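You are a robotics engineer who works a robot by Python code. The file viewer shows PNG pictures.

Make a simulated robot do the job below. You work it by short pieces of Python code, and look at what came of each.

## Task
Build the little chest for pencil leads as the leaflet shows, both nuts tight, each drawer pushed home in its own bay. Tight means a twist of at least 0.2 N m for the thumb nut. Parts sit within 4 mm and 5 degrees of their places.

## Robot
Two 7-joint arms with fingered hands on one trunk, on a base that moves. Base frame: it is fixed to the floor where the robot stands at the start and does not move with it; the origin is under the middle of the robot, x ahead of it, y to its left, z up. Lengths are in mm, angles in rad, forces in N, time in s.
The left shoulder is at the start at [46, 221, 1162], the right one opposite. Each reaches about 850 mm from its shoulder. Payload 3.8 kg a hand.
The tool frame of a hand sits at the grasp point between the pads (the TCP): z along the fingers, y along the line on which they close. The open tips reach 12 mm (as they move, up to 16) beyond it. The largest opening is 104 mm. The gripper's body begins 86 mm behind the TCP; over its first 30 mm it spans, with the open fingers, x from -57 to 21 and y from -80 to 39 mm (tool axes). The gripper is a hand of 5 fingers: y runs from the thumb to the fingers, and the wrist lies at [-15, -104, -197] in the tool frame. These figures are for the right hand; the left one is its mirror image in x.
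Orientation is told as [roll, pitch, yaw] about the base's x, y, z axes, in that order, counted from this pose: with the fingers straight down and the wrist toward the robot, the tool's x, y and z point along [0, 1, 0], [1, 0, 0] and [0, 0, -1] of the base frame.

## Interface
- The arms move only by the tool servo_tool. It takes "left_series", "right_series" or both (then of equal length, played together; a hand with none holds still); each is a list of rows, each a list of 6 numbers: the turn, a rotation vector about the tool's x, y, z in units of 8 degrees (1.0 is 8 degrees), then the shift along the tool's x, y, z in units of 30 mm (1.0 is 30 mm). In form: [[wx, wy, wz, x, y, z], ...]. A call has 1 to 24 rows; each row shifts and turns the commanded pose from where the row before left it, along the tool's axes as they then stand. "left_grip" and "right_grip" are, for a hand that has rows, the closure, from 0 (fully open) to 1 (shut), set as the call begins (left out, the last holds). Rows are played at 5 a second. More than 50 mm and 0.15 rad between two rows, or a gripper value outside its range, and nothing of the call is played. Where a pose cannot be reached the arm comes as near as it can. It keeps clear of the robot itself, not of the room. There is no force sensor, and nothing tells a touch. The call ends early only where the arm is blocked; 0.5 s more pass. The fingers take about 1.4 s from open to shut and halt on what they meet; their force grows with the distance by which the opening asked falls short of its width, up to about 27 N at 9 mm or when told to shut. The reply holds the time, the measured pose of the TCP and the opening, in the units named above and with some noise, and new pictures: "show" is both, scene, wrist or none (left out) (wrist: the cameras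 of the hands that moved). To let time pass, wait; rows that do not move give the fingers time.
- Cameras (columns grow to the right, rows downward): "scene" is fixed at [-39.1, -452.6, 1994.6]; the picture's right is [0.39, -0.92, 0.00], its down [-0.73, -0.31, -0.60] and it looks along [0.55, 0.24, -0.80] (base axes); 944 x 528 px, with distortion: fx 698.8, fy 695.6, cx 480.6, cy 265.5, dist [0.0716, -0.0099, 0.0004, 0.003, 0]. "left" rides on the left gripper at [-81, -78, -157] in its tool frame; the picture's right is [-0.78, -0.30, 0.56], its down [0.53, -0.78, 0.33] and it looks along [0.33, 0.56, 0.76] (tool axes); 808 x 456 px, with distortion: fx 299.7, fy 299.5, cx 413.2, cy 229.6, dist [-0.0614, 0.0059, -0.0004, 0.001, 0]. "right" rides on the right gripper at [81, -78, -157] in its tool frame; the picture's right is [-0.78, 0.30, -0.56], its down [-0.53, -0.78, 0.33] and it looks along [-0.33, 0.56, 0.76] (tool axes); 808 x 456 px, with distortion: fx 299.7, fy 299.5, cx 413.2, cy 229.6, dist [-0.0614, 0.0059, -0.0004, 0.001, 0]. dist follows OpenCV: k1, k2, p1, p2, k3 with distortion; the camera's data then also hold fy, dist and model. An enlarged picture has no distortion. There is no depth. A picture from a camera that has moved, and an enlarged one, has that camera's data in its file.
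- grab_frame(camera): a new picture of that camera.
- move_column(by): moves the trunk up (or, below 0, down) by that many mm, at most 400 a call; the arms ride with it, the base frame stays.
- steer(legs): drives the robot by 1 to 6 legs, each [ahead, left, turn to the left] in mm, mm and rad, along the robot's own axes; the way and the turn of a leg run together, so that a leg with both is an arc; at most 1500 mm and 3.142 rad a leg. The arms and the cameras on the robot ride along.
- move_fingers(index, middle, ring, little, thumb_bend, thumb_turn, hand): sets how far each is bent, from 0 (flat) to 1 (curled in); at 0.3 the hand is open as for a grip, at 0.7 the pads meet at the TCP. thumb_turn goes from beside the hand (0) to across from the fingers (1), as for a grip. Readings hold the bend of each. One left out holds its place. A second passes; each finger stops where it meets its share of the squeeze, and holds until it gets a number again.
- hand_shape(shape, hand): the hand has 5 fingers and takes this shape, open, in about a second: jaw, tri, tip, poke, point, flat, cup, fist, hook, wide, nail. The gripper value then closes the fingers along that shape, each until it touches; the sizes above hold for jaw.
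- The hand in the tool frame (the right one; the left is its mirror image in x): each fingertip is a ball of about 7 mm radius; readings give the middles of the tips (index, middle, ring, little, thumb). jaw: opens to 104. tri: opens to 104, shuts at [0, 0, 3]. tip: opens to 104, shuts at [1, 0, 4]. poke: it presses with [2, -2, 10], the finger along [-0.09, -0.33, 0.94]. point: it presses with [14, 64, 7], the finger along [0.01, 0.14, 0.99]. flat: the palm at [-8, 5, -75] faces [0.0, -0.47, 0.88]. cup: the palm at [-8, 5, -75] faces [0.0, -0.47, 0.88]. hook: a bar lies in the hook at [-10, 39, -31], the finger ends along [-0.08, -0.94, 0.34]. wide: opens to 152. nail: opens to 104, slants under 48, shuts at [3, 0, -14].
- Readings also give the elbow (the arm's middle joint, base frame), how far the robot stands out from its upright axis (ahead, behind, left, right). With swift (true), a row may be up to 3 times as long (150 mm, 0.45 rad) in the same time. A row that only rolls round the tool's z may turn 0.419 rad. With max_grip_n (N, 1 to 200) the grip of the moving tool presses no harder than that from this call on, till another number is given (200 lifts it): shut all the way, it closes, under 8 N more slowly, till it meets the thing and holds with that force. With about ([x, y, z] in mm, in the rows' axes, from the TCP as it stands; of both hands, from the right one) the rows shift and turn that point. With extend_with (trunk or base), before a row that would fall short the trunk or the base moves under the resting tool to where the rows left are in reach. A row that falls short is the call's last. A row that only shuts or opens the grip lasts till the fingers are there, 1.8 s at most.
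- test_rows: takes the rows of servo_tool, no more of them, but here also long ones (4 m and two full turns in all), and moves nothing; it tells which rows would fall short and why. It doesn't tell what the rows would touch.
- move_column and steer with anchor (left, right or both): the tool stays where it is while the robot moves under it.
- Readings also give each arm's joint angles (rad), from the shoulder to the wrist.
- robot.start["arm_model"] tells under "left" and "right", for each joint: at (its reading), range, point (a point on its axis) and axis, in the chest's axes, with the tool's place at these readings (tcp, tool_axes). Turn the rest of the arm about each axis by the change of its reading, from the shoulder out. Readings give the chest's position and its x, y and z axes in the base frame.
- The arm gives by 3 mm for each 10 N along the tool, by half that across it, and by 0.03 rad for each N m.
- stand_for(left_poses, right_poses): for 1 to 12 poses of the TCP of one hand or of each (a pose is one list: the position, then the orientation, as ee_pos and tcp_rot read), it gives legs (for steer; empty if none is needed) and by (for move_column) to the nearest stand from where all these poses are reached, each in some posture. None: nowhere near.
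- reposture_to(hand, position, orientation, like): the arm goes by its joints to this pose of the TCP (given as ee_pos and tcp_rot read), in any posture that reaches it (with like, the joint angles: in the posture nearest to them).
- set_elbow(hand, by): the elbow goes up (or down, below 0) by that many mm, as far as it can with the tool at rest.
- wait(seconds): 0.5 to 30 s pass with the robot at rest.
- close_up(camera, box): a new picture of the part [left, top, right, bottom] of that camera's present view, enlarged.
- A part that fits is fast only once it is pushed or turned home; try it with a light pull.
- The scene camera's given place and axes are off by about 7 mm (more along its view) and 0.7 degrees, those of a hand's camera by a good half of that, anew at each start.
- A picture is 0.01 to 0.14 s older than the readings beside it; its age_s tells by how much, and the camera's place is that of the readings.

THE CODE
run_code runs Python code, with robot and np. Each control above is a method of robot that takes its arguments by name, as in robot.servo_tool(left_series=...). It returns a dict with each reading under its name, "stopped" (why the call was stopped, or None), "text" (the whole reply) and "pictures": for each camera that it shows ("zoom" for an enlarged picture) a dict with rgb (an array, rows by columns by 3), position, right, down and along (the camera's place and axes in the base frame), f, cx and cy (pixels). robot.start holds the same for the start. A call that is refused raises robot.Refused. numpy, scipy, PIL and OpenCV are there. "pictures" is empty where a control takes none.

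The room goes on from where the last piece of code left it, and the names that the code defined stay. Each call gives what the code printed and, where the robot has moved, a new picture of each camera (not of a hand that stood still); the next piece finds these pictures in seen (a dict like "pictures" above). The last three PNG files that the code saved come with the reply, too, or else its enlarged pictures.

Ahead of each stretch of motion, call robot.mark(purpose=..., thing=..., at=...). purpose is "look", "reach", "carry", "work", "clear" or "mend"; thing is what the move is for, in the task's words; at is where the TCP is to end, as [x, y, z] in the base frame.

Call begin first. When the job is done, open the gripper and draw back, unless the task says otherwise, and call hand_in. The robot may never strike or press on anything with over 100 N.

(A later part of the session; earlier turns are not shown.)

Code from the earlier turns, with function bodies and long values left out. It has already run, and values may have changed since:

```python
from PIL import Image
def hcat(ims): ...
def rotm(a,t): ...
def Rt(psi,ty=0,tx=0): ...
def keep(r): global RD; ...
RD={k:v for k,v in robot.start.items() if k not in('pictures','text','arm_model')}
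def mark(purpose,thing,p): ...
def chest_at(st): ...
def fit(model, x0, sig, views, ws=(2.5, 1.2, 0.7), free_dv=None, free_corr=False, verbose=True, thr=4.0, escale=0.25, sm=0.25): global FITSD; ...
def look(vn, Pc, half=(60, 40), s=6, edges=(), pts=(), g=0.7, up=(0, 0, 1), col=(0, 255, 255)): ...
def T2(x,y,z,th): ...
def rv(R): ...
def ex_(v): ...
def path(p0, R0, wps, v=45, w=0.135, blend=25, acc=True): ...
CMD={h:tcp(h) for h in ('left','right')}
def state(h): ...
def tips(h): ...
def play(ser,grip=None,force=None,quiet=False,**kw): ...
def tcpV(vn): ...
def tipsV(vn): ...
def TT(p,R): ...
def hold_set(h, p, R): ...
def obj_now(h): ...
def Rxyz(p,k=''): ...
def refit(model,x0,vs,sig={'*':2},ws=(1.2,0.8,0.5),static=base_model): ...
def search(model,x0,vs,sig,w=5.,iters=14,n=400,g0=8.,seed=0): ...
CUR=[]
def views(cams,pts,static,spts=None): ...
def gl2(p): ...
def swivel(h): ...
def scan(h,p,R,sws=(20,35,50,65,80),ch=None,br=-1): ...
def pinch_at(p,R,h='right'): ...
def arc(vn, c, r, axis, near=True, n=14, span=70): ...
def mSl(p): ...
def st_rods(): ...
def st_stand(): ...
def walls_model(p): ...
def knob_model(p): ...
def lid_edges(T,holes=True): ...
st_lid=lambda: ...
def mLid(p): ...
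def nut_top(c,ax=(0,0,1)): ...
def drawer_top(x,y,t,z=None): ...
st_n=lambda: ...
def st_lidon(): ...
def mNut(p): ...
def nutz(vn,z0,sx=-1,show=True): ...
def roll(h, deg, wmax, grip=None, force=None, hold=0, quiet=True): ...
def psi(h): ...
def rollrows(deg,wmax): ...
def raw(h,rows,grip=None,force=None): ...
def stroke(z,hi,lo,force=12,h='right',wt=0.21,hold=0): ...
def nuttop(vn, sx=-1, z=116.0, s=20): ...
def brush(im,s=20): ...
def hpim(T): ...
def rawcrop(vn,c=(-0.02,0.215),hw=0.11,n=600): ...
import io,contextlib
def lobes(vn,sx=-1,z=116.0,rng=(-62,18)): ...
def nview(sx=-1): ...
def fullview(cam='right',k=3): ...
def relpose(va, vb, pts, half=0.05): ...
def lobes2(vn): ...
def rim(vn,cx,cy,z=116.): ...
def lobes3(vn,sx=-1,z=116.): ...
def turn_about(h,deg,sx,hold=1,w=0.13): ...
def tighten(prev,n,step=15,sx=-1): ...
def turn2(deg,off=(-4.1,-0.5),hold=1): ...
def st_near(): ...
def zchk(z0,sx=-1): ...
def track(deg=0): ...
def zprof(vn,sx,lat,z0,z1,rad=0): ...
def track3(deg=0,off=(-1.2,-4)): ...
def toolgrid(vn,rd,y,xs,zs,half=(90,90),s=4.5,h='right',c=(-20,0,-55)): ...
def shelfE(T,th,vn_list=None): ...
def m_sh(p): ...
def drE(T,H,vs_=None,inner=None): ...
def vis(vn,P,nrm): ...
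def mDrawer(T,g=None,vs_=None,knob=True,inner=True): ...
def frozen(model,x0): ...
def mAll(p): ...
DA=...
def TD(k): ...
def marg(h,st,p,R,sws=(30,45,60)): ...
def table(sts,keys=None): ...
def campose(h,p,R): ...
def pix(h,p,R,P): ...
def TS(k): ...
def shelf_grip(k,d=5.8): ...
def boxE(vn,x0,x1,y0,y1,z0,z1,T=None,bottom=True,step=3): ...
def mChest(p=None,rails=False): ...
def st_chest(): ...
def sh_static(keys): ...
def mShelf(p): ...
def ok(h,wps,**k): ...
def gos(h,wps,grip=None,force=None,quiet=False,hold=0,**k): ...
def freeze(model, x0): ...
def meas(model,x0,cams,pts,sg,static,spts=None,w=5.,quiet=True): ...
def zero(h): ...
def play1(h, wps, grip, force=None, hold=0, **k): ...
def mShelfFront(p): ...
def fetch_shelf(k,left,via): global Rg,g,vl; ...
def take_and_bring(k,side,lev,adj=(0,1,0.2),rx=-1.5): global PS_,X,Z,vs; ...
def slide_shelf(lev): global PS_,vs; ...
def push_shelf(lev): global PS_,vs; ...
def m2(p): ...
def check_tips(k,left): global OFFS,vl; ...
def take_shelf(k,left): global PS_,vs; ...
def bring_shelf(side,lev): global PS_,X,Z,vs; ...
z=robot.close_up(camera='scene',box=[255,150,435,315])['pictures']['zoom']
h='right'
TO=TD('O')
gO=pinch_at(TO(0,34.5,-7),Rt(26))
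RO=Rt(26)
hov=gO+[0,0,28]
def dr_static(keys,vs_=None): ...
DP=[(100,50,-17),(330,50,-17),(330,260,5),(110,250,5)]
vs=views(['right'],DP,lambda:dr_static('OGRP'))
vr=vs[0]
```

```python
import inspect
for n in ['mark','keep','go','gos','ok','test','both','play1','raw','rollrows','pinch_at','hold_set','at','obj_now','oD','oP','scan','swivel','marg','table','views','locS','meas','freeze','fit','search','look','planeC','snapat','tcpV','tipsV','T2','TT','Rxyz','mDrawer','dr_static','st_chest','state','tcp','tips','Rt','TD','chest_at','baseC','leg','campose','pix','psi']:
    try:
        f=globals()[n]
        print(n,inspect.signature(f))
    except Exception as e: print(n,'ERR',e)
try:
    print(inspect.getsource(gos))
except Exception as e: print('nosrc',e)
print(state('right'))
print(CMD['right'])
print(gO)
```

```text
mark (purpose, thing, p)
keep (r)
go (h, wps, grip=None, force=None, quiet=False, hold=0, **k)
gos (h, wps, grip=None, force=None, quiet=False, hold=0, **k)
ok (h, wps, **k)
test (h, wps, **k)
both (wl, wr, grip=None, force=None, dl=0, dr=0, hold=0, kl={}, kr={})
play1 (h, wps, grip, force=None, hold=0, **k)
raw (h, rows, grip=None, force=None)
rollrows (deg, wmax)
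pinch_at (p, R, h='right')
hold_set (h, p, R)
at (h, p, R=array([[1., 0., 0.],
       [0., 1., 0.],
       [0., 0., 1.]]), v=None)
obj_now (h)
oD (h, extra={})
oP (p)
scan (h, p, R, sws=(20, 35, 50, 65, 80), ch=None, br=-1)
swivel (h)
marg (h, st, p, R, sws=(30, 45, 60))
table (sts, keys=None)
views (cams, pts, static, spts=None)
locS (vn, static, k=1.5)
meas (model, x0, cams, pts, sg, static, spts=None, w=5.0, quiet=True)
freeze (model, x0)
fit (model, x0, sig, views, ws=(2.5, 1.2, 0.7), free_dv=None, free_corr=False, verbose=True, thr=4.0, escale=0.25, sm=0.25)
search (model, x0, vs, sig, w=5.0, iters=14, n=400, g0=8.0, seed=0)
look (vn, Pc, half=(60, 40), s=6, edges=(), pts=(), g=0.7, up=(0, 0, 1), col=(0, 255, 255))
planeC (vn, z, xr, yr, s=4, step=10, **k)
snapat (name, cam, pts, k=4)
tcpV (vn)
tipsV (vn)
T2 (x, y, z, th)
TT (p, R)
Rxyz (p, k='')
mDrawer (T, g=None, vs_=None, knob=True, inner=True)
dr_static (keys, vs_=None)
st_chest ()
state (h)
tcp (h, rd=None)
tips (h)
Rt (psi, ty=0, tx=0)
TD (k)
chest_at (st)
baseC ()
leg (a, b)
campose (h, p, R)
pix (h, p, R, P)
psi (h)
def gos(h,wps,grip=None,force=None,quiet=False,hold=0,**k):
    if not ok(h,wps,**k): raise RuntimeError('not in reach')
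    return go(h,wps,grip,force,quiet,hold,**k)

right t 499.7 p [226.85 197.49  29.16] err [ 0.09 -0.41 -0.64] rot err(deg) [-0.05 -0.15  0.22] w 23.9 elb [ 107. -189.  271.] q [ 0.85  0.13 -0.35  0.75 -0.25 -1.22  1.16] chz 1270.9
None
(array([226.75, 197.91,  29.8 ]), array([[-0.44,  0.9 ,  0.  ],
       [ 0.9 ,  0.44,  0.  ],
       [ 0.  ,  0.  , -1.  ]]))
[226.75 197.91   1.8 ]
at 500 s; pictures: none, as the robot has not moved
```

```python
ims=[]
for c in ['scene','right','left']:
    r=robot.grab_frame(camera=c)
    Image.fromarray(r['pictures'][c]['rgb']).save(f'/tmp/now_{c}.png')
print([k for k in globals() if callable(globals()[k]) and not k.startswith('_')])
```

```text
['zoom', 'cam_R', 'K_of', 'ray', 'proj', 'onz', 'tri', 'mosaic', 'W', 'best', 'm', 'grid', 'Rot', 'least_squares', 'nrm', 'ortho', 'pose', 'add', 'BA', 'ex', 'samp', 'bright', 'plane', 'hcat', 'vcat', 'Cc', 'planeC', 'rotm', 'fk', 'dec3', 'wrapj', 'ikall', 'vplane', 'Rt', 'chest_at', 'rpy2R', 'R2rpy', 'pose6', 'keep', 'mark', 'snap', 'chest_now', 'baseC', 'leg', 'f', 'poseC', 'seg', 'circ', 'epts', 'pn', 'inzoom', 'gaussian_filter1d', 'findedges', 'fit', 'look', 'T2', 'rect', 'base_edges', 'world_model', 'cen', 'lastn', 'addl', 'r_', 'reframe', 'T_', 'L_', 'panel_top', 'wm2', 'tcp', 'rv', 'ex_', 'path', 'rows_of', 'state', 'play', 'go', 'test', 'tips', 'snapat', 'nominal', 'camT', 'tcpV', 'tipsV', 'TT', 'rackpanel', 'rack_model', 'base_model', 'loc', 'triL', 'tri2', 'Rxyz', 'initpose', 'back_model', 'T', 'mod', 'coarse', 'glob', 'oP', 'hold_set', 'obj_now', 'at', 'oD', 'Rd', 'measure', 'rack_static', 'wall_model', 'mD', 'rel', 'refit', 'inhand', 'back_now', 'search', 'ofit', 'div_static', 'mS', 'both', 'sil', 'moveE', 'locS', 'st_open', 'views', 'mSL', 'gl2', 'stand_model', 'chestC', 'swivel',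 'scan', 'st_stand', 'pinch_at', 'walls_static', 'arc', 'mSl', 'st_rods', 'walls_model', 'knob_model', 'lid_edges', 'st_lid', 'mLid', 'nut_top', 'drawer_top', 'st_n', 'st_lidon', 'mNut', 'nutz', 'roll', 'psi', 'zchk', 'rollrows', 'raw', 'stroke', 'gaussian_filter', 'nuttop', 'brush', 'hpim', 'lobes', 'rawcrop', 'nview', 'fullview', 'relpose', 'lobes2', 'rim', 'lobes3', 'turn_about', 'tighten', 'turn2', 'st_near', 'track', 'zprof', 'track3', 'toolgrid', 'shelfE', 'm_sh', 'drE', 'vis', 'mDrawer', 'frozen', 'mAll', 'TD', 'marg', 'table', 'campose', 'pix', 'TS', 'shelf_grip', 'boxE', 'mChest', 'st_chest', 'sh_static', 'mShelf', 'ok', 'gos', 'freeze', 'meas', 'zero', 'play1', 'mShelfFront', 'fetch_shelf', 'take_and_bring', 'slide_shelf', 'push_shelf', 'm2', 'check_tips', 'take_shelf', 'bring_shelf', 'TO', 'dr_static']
at 500 s; pictures: now_scene.png, now_right.png, now_left.png
```

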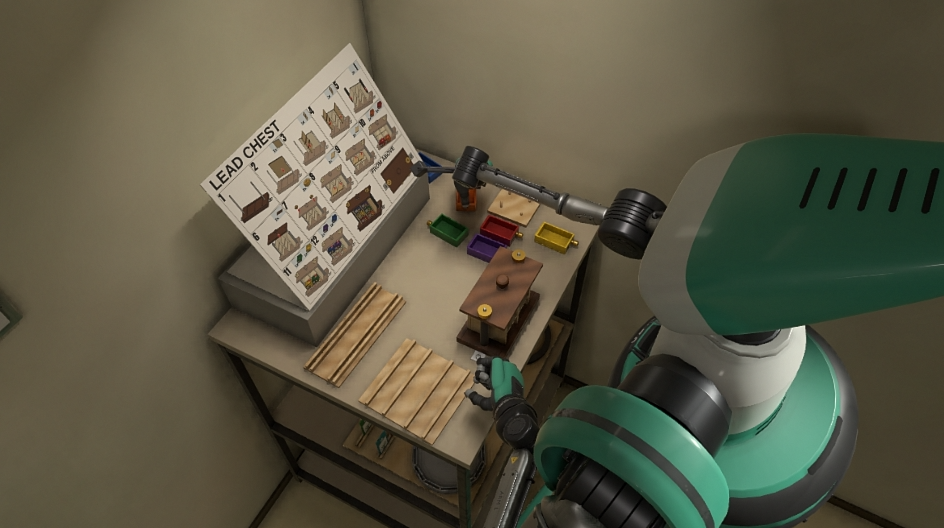

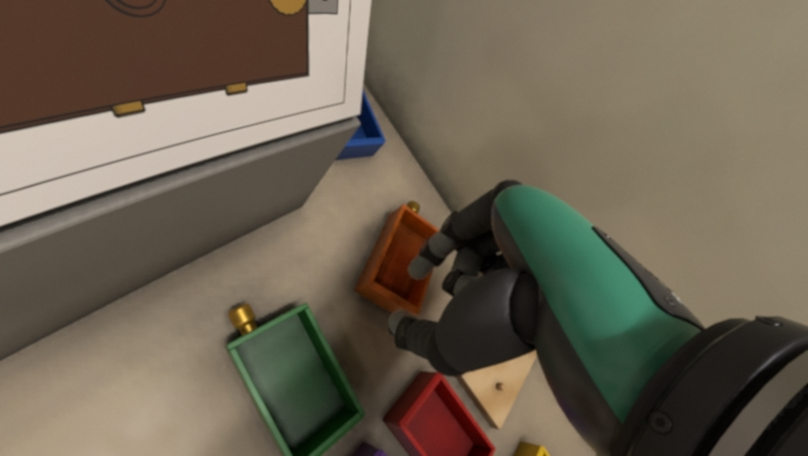

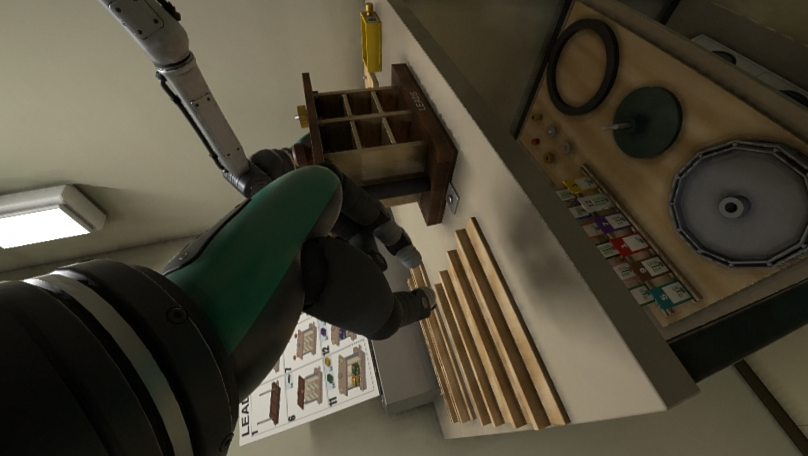

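```python
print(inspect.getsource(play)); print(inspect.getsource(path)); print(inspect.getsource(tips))
print(CUR)
vn=[v for v in CUR if v[0]=='R'][0]
print(tcpV(vn)[0], tipsV(vn))
T=TD('O')
o=T(0,0,0); 
Rl=rotm([0,0,1],np.radians(DA['Ot']))
print('tips in drawer frame',(tipsV(vn)-o)@Rl)
print('tips by readings',(tips('right')-o)@Rl)
im=look(vn,T(0,20,0),(55,45),8,edges=mDrawer(T,vs_=[vn]),pts=list(tipsV(vn)[[0,4]]))
im.save('/tmp/a.png')
r=robot.close_up(camera='scene',box=[270,110,430,300])
Image.fromarray(r['pictures']['zoom']['rgb']).save('/tmp/b.png')
```

```text
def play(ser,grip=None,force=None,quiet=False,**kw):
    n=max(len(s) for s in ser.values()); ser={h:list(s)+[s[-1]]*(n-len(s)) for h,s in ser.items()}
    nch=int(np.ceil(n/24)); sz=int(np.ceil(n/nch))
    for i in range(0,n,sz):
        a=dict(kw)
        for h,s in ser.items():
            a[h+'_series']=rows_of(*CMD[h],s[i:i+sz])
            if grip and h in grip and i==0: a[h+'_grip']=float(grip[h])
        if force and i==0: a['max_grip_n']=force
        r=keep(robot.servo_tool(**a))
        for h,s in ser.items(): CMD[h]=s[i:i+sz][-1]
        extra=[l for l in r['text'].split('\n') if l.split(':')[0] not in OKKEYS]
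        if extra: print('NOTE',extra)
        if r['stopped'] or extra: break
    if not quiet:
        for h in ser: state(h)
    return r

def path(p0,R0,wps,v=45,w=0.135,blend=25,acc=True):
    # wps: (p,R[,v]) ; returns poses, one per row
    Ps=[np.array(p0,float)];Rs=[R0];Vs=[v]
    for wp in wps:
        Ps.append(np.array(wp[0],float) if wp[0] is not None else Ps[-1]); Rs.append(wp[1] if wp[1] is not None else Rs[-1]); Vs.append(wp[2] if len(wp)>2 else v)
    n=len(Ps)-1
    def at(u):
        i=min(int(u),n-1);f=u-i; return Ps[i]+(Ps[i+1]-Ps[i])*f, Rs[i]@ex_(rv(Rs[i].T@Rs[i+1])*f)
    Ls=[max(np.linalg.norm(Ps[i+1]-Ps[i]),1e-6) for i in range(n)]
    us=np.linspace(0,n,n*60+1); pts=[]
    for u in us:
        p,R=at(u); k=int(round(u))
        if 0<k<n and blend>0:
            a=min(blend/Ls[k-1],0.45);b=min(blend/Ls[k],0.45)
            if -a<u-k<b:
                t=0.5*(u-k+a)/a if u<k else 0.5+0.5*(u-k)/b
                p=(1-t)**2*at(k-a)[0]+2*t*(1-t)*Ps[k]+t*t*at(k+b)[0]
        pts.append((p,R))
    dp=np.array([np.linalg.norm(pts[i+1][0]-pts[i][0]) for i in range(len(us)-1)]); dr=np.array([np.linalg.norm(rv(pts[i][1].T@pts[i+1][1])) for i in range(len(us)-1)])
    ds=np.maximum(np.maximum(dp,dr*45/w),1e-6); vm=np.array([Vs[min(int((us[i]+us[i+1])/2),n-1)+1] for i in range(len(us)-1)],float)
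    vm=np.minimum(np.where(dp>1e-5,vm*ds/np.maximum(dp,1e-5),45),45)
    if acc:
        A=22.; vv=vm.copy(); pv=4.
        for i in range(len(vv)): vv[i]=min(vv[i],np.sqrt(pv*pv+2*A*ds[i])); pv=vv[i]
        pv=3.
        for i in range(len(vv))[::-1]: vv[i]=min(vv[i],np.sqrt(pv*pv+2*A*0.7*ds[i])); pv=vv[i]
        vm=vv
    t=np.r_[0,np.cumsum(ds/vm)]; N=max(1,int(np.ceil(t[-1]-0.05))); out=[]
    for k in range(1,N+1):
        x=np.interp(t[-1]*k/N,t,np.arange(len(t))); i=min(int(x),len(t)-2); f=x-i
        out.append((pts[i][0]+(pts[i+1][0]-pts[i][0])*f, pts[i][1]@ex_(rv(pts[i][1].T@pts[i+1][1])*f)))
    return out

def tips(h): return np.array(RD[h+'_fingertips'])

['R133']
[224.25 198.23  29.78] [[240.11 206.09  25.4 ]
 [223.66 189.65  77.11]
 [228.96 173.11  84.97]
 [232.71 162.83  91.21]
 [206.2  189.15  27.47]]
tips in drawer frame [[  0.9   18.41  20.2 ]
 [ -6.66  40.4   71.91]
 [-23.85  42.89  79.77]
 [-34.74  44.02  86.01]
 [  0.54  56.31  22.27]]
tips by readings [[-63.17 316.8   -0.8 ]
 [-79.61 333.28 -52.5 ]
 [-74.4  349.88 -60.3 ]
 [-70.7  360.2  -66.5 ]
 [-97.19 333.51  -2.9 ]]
at 500 s; pictures: a.png, b.png
```

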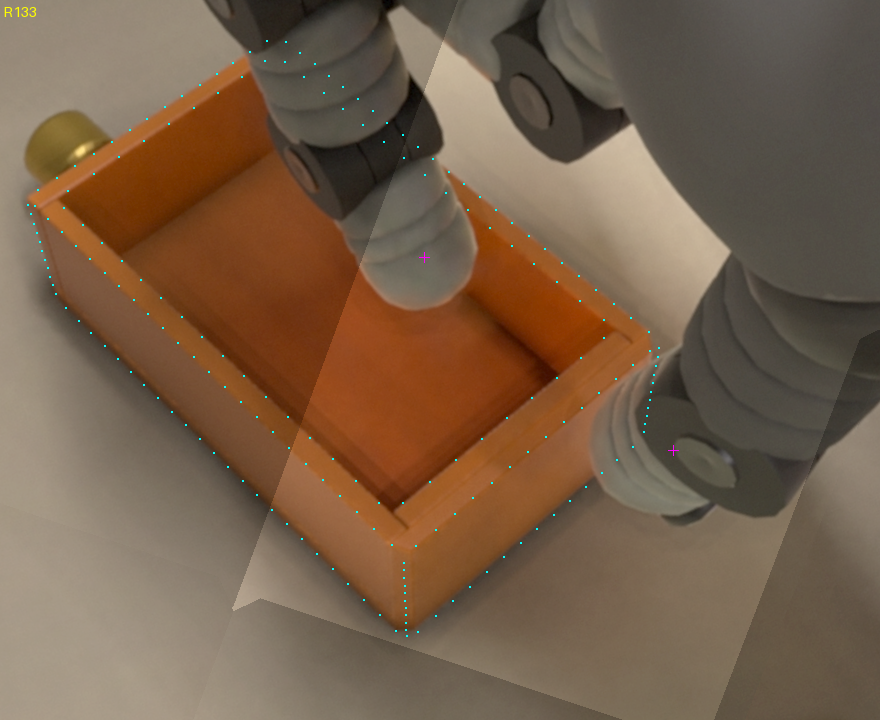

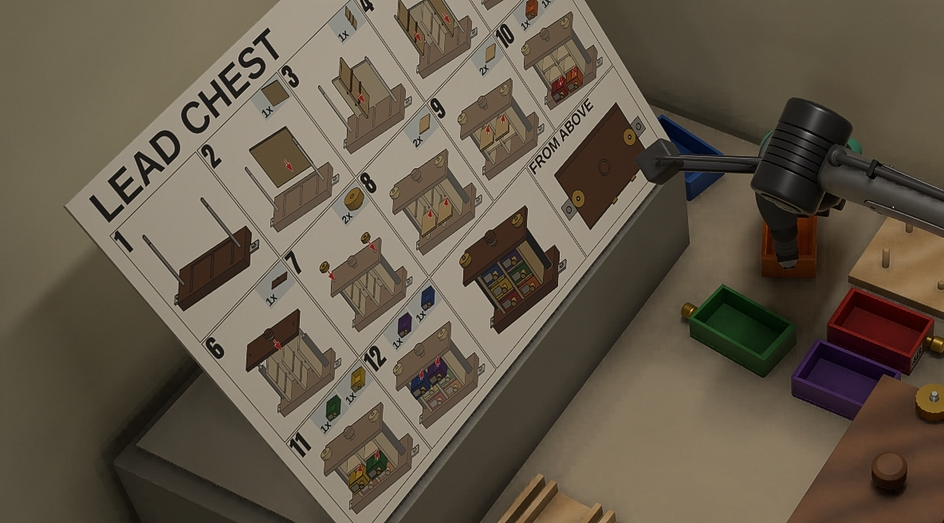

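```python
h='right'
g1=gO+[2.8,-0.2,0]
mark('reach','orange drawer',g1)
gos(h,[(g1+[0,0,10],RO,16),(g1,RO,10)],hold=1)
raw(h,[[0]*6],1,15)
state(h); print(tips(h))
vs=views(['right'],DP,lambda:dr_static('GR'))
vn=vs[0]
im=look(vn,T(0,20,0),(55,45),8,edges=mDrawer(T,vs_=[vn]),pts=list(tipsV(vn)[[0,4]]))
im.save('/tmp/a.png')
print('tips in drawer frame',(tipsV(vn)-o)@Rl)
```

```text
right t 500.6 p [228.79 196.94   1.26] err [-0.76 -0.77 -0.54] rot err(deg) [-0.08 -0.1   0.33] w 23.9 elb [ 101. -178.  278.] q [ 0.88  0.11 -0.36  0.6  -0.27 -1.11  1.21] chz 1270.9
right t 502.1 p [229.19 196.96   1.76] err [-0.36 -0.74 -0.04] rot err(deg) [-0.08 -0.1   0.33] w 0.0 elb [ 102. -177.  278.] q [ 0.88  0.11 -0.36  0.6  -0.27 -1.11  1.21] chz 1270.9
[[  1.8   3.    5.4]
 [ -8.2  -4.4 -49.7]
 [-24.6  -7.6 -57.6]
 [-35.9  -8.1 -63.2]
 [ -0.6 -10.9   2.3]]
search score 0.260  shift [ 1.56  0.3   1.12  0.02 -0.02 -0.04]
{'R134': (153, 0.09)}
R134 dv [-1.51  0.08 -0.84] [ 0.2   0.73 -0.18] tcp [227.15 196.86   1.81] -cmd [-2.41 -0.85  0.01] [-0.27 -0.1   0.36]
tips in drawer frame [[  0.08  31.12  -8.8 ]
 [ -9.69  38.44  46.36]
 [-26.07  41.53  54.34]
 [-37.35  41.95  60.  ]
 [ -2.4   45.    -5.68]]
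at 502 s; pictures: scene, right, a.png
```

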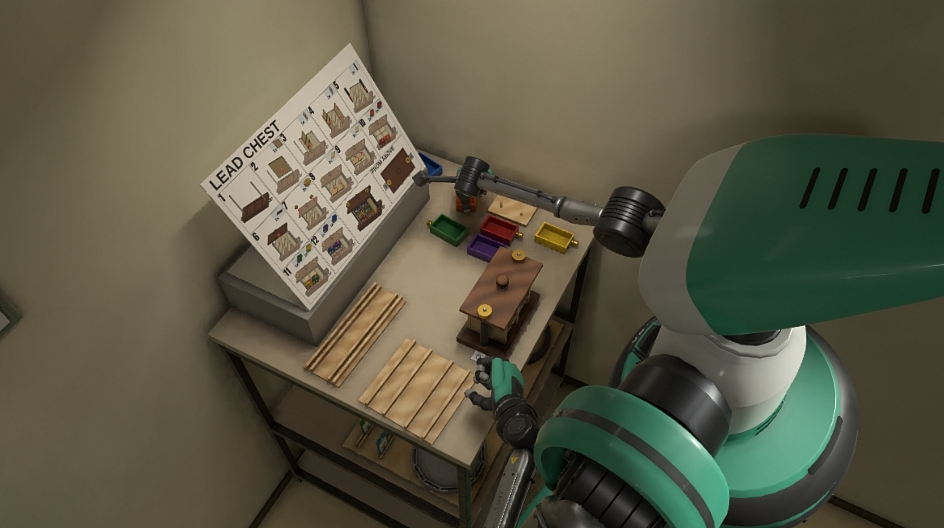

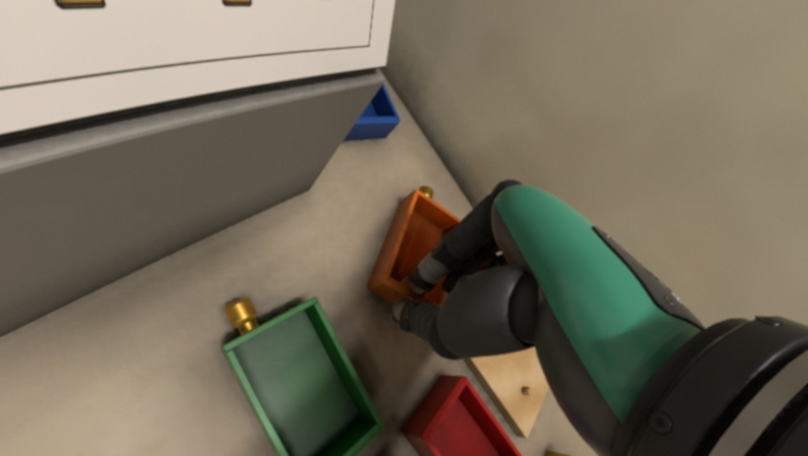

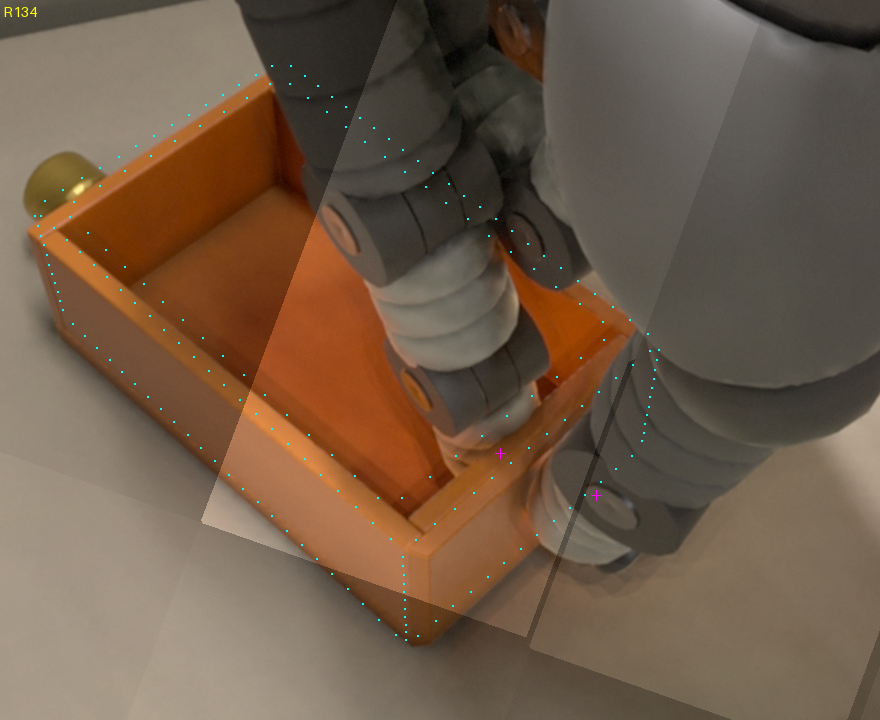

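```python
mD6=lambda p: mDrawer(TT((p['x'],p['y'],p['z']),Rxyz(p)))
x0=dict(x=DA['Ox']-2.5,y=DA['Oy']-1,z=5.2,rx=0,ry=0,rz=DA['Ot']+3)
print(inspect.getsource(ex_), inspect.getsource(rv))
mD4=lambda p: mDrawer(T2(p['x'],p['y'],p['z'],p['t']))
x=search(mD4,dict(x=DA['Ox']-2.5,y=DA['Oy']-1,z=5.2,t=DA['Ot']+2),vs,dict(x=2,y=2,t=3),5.)
x=fit(mD4,x,dict(x=1,y=1,z=0.1,t=1),vs,ws=(0.8,0.5)); print(x)
im=look(vn,T(0,10,0),(55,45),8,edges=mD4(x),pts=list(tipsV(vn)[[0,4]]))
im.save('/tmp/a.png')
```

```text
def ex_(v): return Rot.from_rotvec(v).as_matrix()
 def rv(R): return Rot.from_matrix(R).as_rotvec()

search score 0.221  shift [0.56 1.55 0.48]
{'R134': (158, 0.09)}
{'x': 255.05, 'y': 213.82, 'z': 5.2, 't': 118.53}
at 502 s; pictures: a.png
```

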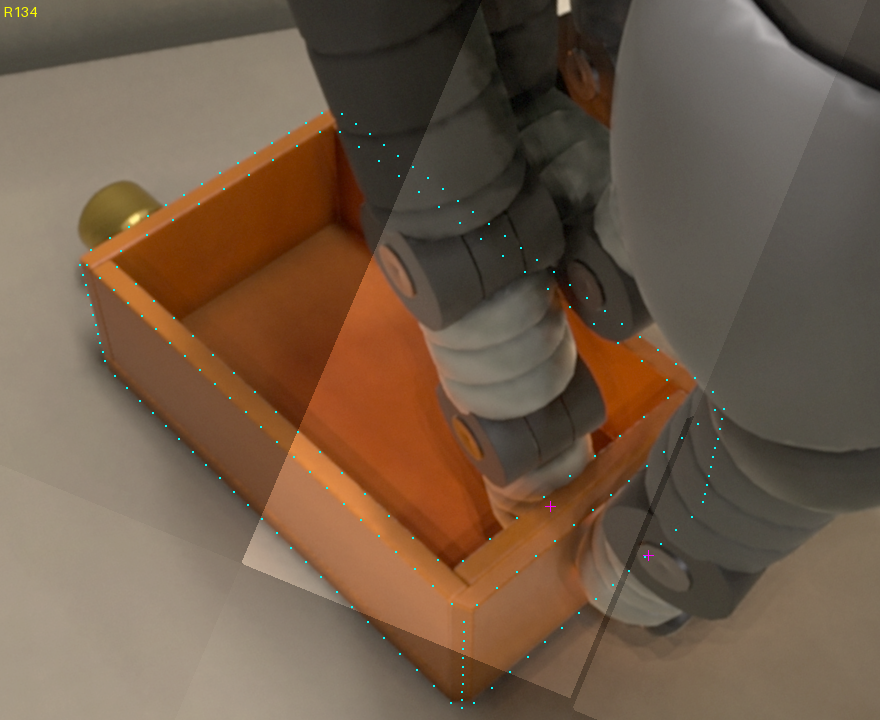

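```python
Rz=lambda d: rotm([0,0,1],np.radians(d))
offR=tcpV(vn)[0]-CMD[h][0]; print('offset',offR)
hold_set(h,np.array([x['x'],x['y'],5.2])-offR,Rz(x['t']))
# held drawer with heading t: small rotations about the drawer's own axes
def mH(p): return mDrawer(TT((p['x'],p['y'],p['z']),Rz(p['t'])@ex_(np.radians([p['a'],p['b'],0]))))
def oH(p): return np.array([p['x'],p['y'],p['z']],float),Rz(p['t'])@ex_(np.radians([p['a'],p['b'],0]))
def dH(p,R):
    t=np.degrees(np.arctan2(R[1,0]-R[0,1],R[0,0]+R[1,1])); a=np.degrees(rv(Rz(t).T@R))
    return dict(x=p[0],y=p[1],z=p[2],t=t,a=a[0],b=a[1])
def freezeH(x0,model=mH):
    E0=model(x0); p0,R0=oH(x0)
    def m(p):
        q,R=oH(p); Q=R@R0.T; out=[]
        for e,vs_ in E0:
            if e[0]=='s': out.append((('s',q+Q@(e[1]-p0),q+Q@(e[2]-p0),e[3],e[4]),vs_))
            else: out.append((('c',q+Q@(e[1]-p0),e[2],e[3],Q@e[4],e[5]),vs_))
        return out
    return m
def measH(x0,cams,pts,sg,static,spts=None,w=5.,model=mH,vs=None):
    buf=io.StringIO()
    with contextlib.redirect_stdout(buf):
        if vs is None: vs=views(cams,pts,static,spts)
        S=static(); m=freezeH(x0,model)
        x=search(m,x0,vs,sg,w); m=freezeH(x,model); x=search(m,x,vs,{k:v*0.4 for k,v in sg.items()},3.)
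        x=refit(m,x,vs,{**{k:0.01 for k in x0},**sg},(0.7,0.5),lambda:S)
    L=buf.getvalue().strip().split('\n'); print('\n'.join(l for l in L if 'tcp' in l or l.startswith("{'x") or l is L[-2])); return x,vs
SGH=dict(x=1.5,y=1.5,z=3,t=2,a=4,b=2)
c1=CMD[h][0]+[0,0,30]
mark('carry','orange drawer',c1)
gos(h,[(CMD[h][0]+[0,0,8],RO,8),(c1,RO,16)],hold=2)
p,R=obj_now(h); x0=dH(p+offR,R); print(x0)
x,vs=measH(x0,['right','scene'],DP,SGH,lambda:dr_static('GR'),spts=[p+[-50,-50,0],p+[50,50,0]])
hcat([look(v,oH(x)[0],(55,45),6,edges=mH(x)) for v in vs]).save('/tmp/a.png')
```

```text
offset [-2.41 -0.85  0.01]
right t 503.5 p [229.48 197.09  30.06] err [-0.07 -0.62 -1.74] rot err(deg) [-0.08 -0.1   0.33] w 0.0 elb [ 105. -186.  274.] q [ 0.85  0.13 -0.34  0.75 -0.25 -1.21  1.16] chz 1270.9
{'x': np.float64(255.05), 'y': np.float64(213.82), 'z': np.float64(35.2), 't': np.float64(118.53), 'a': np.float64(0.0), 'b': np.float64(0.0)}
R135 dv [-1.46 -0.08 -0.24] [0.05 0.53 0.56] tcp [227.68 197.59  30.46] -cmd [-1.87 -0.11 -1.34] [-0.19 -0.1   0.38]
{'R135': (287, 0.15), 'S135': (161, 0.22)}
{'x': 255.25, 'y': 218.95, 'z': 30.77, 't': 124.09, 'a': 8.13, 'b': 0.93} {'x': 0.28, 'y': 0.18, 'z': 0.4, 't': 0.22, 'a': 0.31, 'b': 0.47}
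at 504 s; pictures: scene, right, a.png
```

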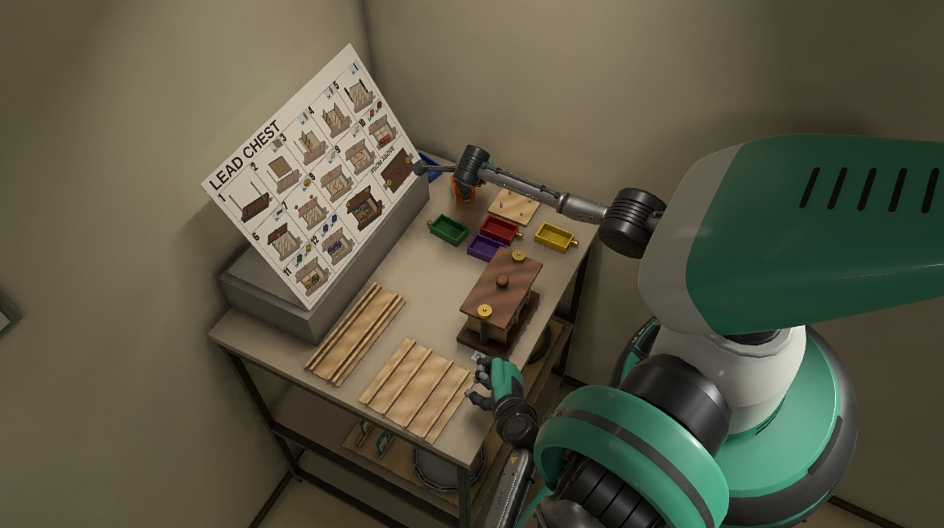

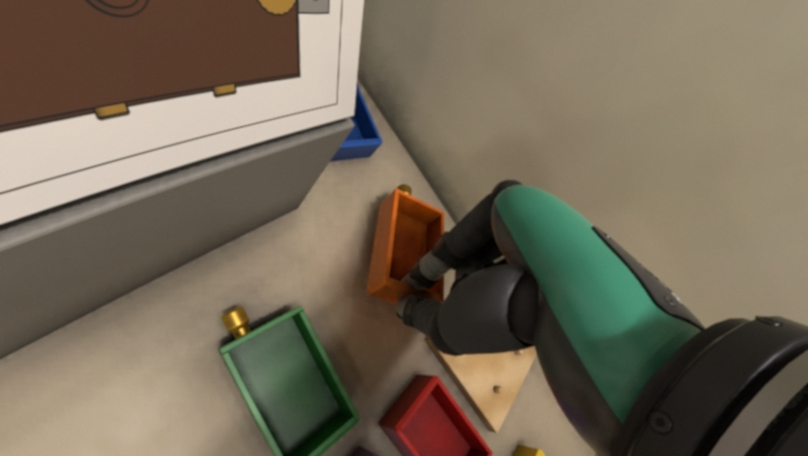

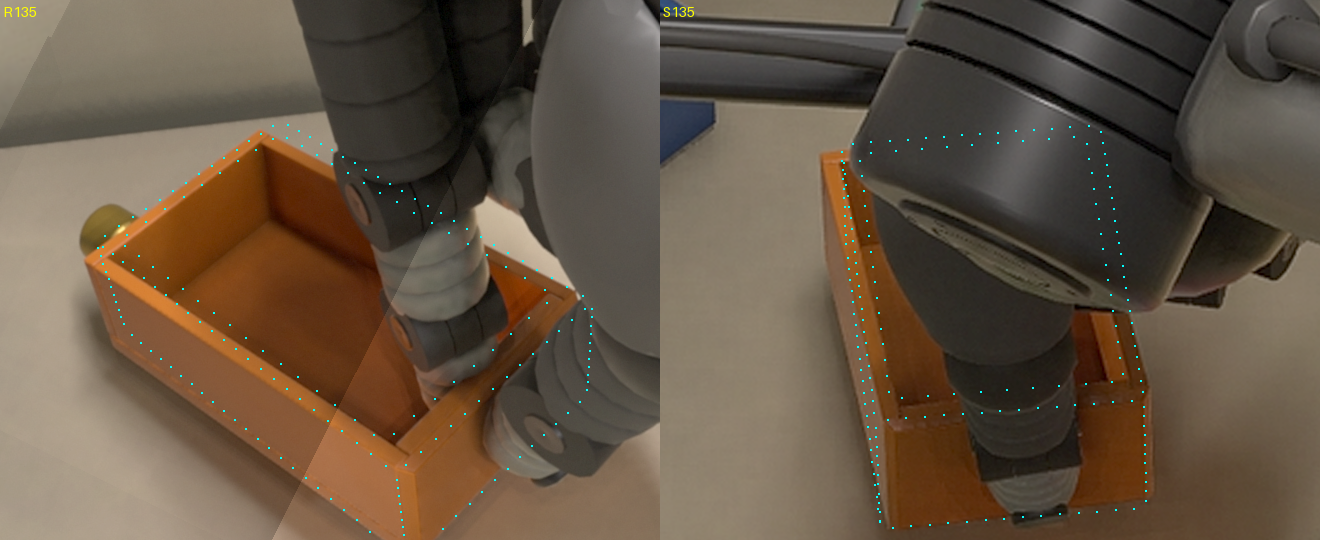

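```python
best_=[]
for a0 in (10,15,20,25):
  for t0 in (122,127):
    Rr=Rz(t0)@ex_(np.radians([a0,0,0])); pv=np.array([223.5,197.5,34.5])  # back wall rim centre stays about here
    x0=dH(pv-Rr@[0,34.5,0],Rr)
    m=freezeH(x0)
    x=search(m,x0,vs,dict(x=2,y=2,z=3,t=2,a=3,b=3),5.); print(a0,t0,{k:round(float(v),1) for k,v in x.items()})
    best_.append(x)
```

```text
search score 0.198 next 0.160 shift [ 2.33  3.74  0.88  5.36 -0.34  0.02]
10 122 {'x': 254.6, 'y': 219.2, 'z': 29.4, 't': 127.4, 'a': 9.7, 'b': 0.0}
search score 0.222 next 0.192 shift [ 3.64  1.72  1.22  0.89 -0.56  0.36]
10 127 {'x': 254.3, 'y': 219.7, 'z': 29.7, 't': 127.9, 'a': 9.4, 'b': 0.4}
search score 0.183 next 0.146 shift [ 2.44  3.37  2.9   4.58 -3.01  0.2 ]
15 122 {'x': 254.2, 'y': 218.5, 'z': 28.5, 't': 126.6, 'a': 12.0, 'b': 0.2}
search score 0.187 next 0.178 shift [ 4.15  2.03  3.48  0.53 -4.62  0.27]
15 127 {'x': 254.3, 'y': 219.6, 'z': 29.1, 't': 127.5, 'a': 10.4, 'b': 0.3}
search score 0.169 next 0.152 shift [ 3.19  3.27  4.54  3.76 -5.99  0.11]
20 122 {'x': 254.2, 'y': 217.9, 'z': 27.2, 't': 125.8, 'a': 14.0, 'b': 0.1}
search score 0.150 next 0.128 shift [ 4.81  2.44  4.92  0.25 -7.26  0.2 ]
20 127 {'x': 254.2, 'y': 219.4, 'z': 27.6, 't': 127.2, 'a': 12.7, 'b': 0.2}
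search score 0.145 next 0.144 shift [ 1.38  1.47  7.01  2.65 -8.21 -0.05]
25 122 {'x': 251.4, 'y': 215.5, 'z': 26.9, 't': 124.6, 'a': 16.8, 'b': -0.0}
search score 0.116 next 0.096 shift [ 4.35  1.84  4.68 -0.3  -4.74  1.08]
25 127 {'x': 252.8, 'y': 218.2, 'z': 24.6, 't': 126.7, 'a': 20.3, 'b': 1.1}
at 504 s; pictures: none, as the robot has not moved
```

```python
x,vs=measH(best_[1],None,None,dict(x=1,y=1,z=1.5,t=1,a=1.5,b=1),lambda:dr_static('GR'),vs=vs)
hcat([look(v,oH(x)[0],(55,45),6,edges=mH(x)) for v in vs]).save('/tmp/a.png')
print(tips(h), RD['right_gripper_width'])
p,R=oH(x); print((tipsV(vs[0])-p)@R)
```

```text
{'R135': (331, 0.1), 'S135': (210, 0.14)}
{'x': 254.79, 'y': 220.19, 'z': 29.81, 't': 128.18, 'a': 7.57, 'b': 0.43} {'x': 0.24, 'y': 0.15, 'z': 0.36, 't': 0.15, 'a': 0.25, 'b': 0.28}
[[  0.6   5.3   4.6]
 [ -7.8  -3.4 -58.4]
 [-25.3  -4.6 -65.4]
 [-36.9  -6.3 -70. ]
 [ -1.4  -7.9   2.8]] 0.0
[[ -1.42  29.25  -7.71]
 [ -8.12  47.66  53.38]
 [-25.03  53.29  59.62]
 [-36.05  57.89  63.61]
 [ -0.68  42.7   -7.67]]
at 504 s; pictures: a.png
```

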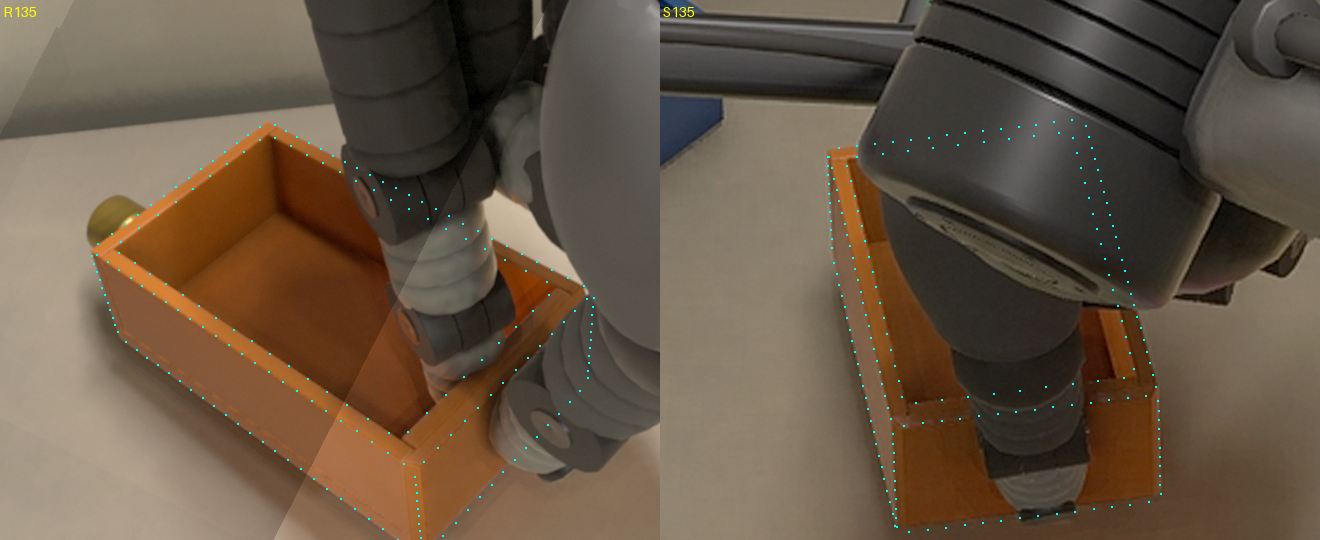

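```python
offR=tcpV(vs[0])[0]-CMD[h][0]
p,R=oH(x); hold_set(h,p-offR,R)
print('swivel now',swivel(h))
for P_,ps in [((222,170,57),40),((212,110,57),110),((200,70,57),150),((195,45,57),180),((190,5,40),215),((188,2,5),220),((188,2,5),228)]:
    print(P_,ps,scan(h,P_,Rt(ps)))
for kd in (226,232,240):
    t=kd+90; Tq=T2(167,-26,5.2,t); Rg=Rt(kd-90,-52); g=pinch_at(Tq(0,-31,-9),Rg)
    print(kd,g,scan(h,g,Rg))
print(scan(h,(25.7,-80,15),Rt(180,-52)))
```

```text
swivel now 20.0
(222, 170, 57) 40 20: m0.62 j2 X123 Z232 | 35: m0.72 j6 X158 Z248 | 50: m0.74 j6 X187 Z272 | 65: m0.78 j6 X210 Z303 | 80: m0.84 j6 X224 Z337
(212, 110, 57) 110 20: m0.75 j6 X160 Z214 | 35: m0.86 j6 X198 Z233 | 50: m0.99 j6 X232 Z261 | 65: m1.13 j6 X259 Z296 | 80: m1.16 j4 X278 Z335
(200, 70, 57) 150 20: m0.41 j6 X172 Z232 | 35: m0.53 j6 X204 Z249 | 50: m0.67 j6 X233 Z274 | 65: m0.80 j6 X256 Z304 | 80: m0.94 j6 X273 Z338
(195, 45, 57) 180 20: m0.15 j6 X173 Z253 | 35: m0.25 j6 X200 Z267 | 50: m0.37 j6 X223 Z287 | 65: m0.49 j6 X242 Z313 | 80: m0.60 j6 X256 Z341
(190, 5, 40) 215 20: m-0.09 j6 X159 Z252 | 35: m-0.01 j6 X185 Z265 | 50: m0.10 j6 X208 Z284 | 65: m0.21 j6 X226 Z308 | 80: m0.32 j6 X238 Z334
(188, 2, 5) 220 20: m-0.03 j6 X151 Z254 | 35: m0.04 j6 X173 Z264 | 50: m0.13 j6 X193 Z280 | 65: m0.23 j6 X208 Z299 | 80: m0.32 j6 X219 Z321
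(188, 2, 5) 228 20: m-0.05 j6 X146 Z258 | 35: m0.01 j6 X167 Z268 | 50: m0.09 j6 X186 Z283 | 65: m0.18 j6 X200 Z301 | 80: m0.27 j6 X210 Z321
226 [143.39 -49.73  -1.11] 20: m0.48 j4 X61 Z195 | 35: m0.48 j4 X123 Z212 | 50: m0.48 j4 X181 Z235 | 65: m0.48 j4 X232 Z264 | 80: m0.48 j4 X272 Z296
232 [146.   -52.06  -1.11] 20: m0.49 j4 X50 Z193 | 35: m0.49 j4 X112 Z210 | 50: m0.49 j4 X171 Z234 | 65: m0.49 j4 X223 Z263 | 80: m0.49 j4 X266 Z296
240 [149.83 -54.73  -1.11] 20: m0.51 j2 X43 Z188 | 35: m0.52 j4 X102 Z205 | 50: m0.52 j4 X160 Z230 | 65: m0.52 j4 X213 Z261 | 80: m0.52 j4 X258 Z295
20: m0.44 j4 X57 Z194 | 35: m0.44 j4 X119 Z212 | 50: m0.44 j4 X179 Z237 | 65: m0.44 j4 X231 Z268 | 80: m0.44 j4 X272 Z303
at 504 s; pictures: none, as the robot has not moved
```

```python
setp=np.array([189.5,3.,1.5])-offR*[1,1,0]
wps=[((229,190,56),Rt(28)),((224,168,60),Rt(48)),((212,112,60),Rt(108)),((197,48,58),Rt(176)),(setp+[1,3,40],Rt(214)),(setp+[0,0,17],Rt(220),18)]
print(ok(h,wps))
mark('carry','orange drawer',setp)
gos(h,wps,hold=2)
p,R=obj_now(h); x0=dH(p+offR,R); print(x0)
YP=[(120,-70,0),(260,30,0),(120,40,0),(260,-70,0),(200,130,0)]
x,vs=measH(x0,['right','scene'],YP,dict(x=2,y=2,z=2,t=3,a=3,b=2),lambda:dr_static('YP')+st_chest(),spts=[p+[-60,-60,0],p+[60,60,0]])
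hcat([look(v,oH(x)[0],(75,55),4.5,edges=mH(x)+dr_static('Y')) for v in vs]).save('/tmp/a.png')
```

```text
True
right t 510.3 p [191.76   2.74  16.06] err [ 0.32 -0.36 -2.44] rot err(deg) [-0.22 -0.18  0.23] w 0.0 elb [ 196. -233.  285.] q [ 0.83  0.52 -0.68  0.84  1.25 -1.9  -2.36] chz 1270.9
{'x': np.float64(168.59157563062044), 'y': np.float64(-25.481073268582243), 'z': np.float64(16.509999999999998), 't': np.float64(-37.819999999999986), 'a': np.float64(7.5699999999999985), 'b': np.float64(0.43000000000000005)}
R136 dv [-0.47 -0.12  0.42] [ 0.03  0.24 -0.31] tcp [193.34   3.86  17.85] -cmd [ 1.9   0.77 -0.65] [-0.18 -0.22  0.24]
{'R136': (344, 0.1), 'S136': (562, 0.14)}
{'x': 171.26, 'y': -25.34, 'z': 16.02, 't': -40.2, 'a': 8.22, 'b': -0.61} {'x': 0.12, 'y': 0.09, 'z': 0.16, 't': 0.14, 'a': 0.26, 'b': 0.31}
at 510 s; pictures: scene, right, a.png
```

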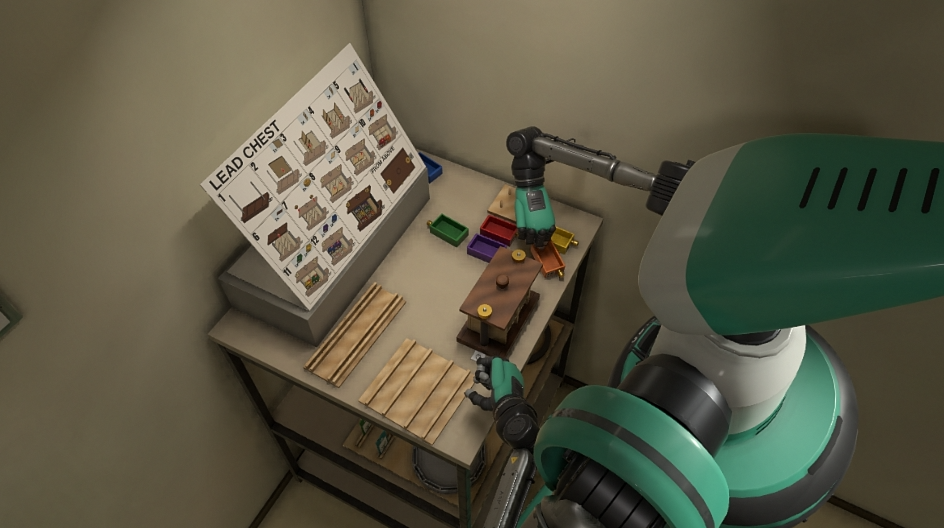

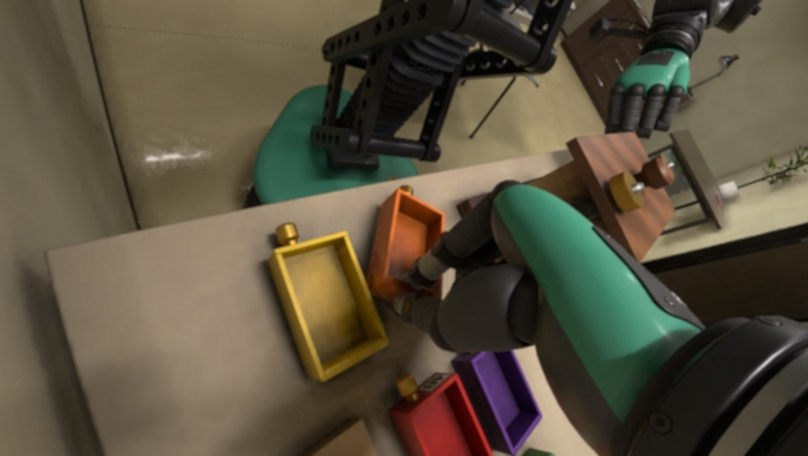

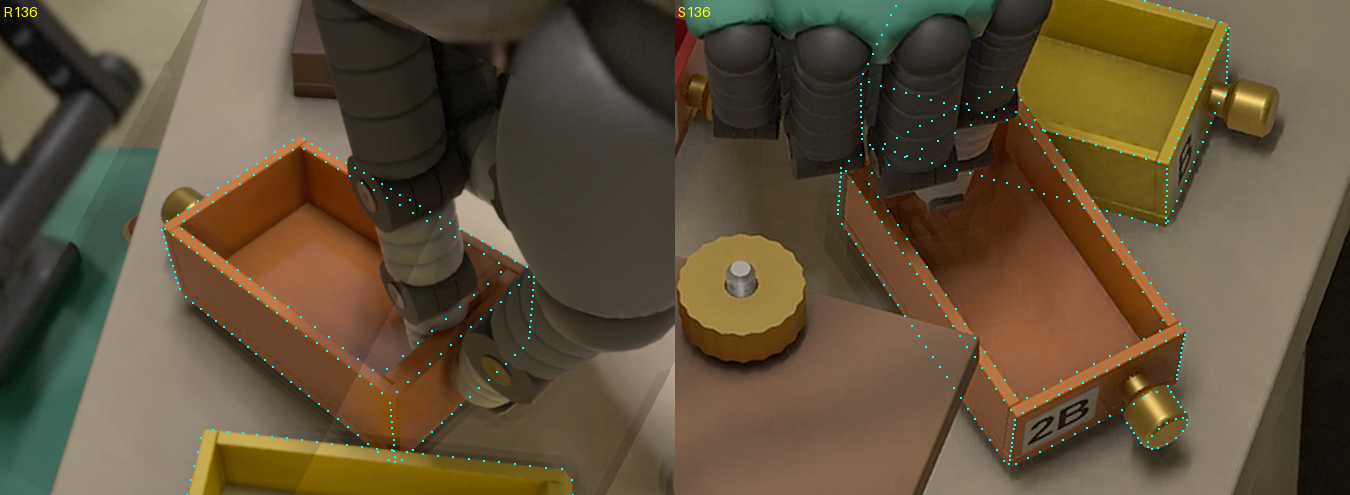

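```python
c=CMD[h][0].copy(); Rc=CMD[h][1]
e=np.array([c[0]-9,c[1]+1,2.3])
mark('carry','orange drawer',e)
gos(h,[(e+[1.5,0,12],Rc,8),(e,Rc,6)],hold=1,blend=5)
mark('clear','orange drawer',e+[0,0,30])
raw(h,[[0]*6],1-19/104)
state(h)
x0=dict(x=162.5,y=-24.5,z=5.2,t=-40.2,a=0,b=0)
x,vs=measH(x0,['right','scene'],YP,dict(x=2,y=2,z=0.3,t=3,a=0.2,b=0.2),lambda:dr_static('YP')+st_chest(),spts=[p+[-60,-60,0],p+[60,60,0]])
hcat([look(v,oH(x)[0],(75,55),4.5,edges=mH(x)+dr_static('Y')) for v in vs]).save('/tmp/a.png')
p,R=oH(x); print((tipsV(vs[0])-p)@R)
```

```text
right t 511.7 p [182.5    4.55   0.66] err [ 0.06  0.46 -1.64] rot err(deg) [ 0.04 -0.04  0.23] w 0.0 elb [ 190. -229.  279.] q [ 0.82  0.49 -0.69  0.81  1.24 -1.86 -2.38] chz 1270.9
right t 513.4 p [182.48   4.75   0.26] err [ 0.04  0.66 -2.04] rot err(deg) [0.12 0.03 0.17] w 19.8 elb [ 190. -229.  279.] q [ 0.82  0.49 -0.69  0.81  1.24 -1.86 -2.38] chz 1270.9
R137 dv [0.14 0.67 0.1 ] [ 0.02 -0.12  1.1 ] tcp [184.12   4.89   1.84] -cmd [ 1.68  0.8  -0.46] [0.16 0.12 0.17]
{'R137': (326, 0.09), 'S137': (523, 0.16)}
{'x': 161.5, 'y': -20.14, 'z': 5.36, 't': -46.7, 'a': -0.05, 'b': -0.05} {'x': 0.12, 'y': 0.09, 'z': 0.14, 't': 0.16, 'a': 0.16, 'b': 0.18}
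[[ -3.2   16.72  -7.55]
 [-11.07  36.81  45.02]
 [-26.28  41.74  53.  ]
 [-38.42  42.79  58.45]
 [ -1.89  51.5   -6.6 ]]
at 513 s; pictures: scene, right, a.png
```

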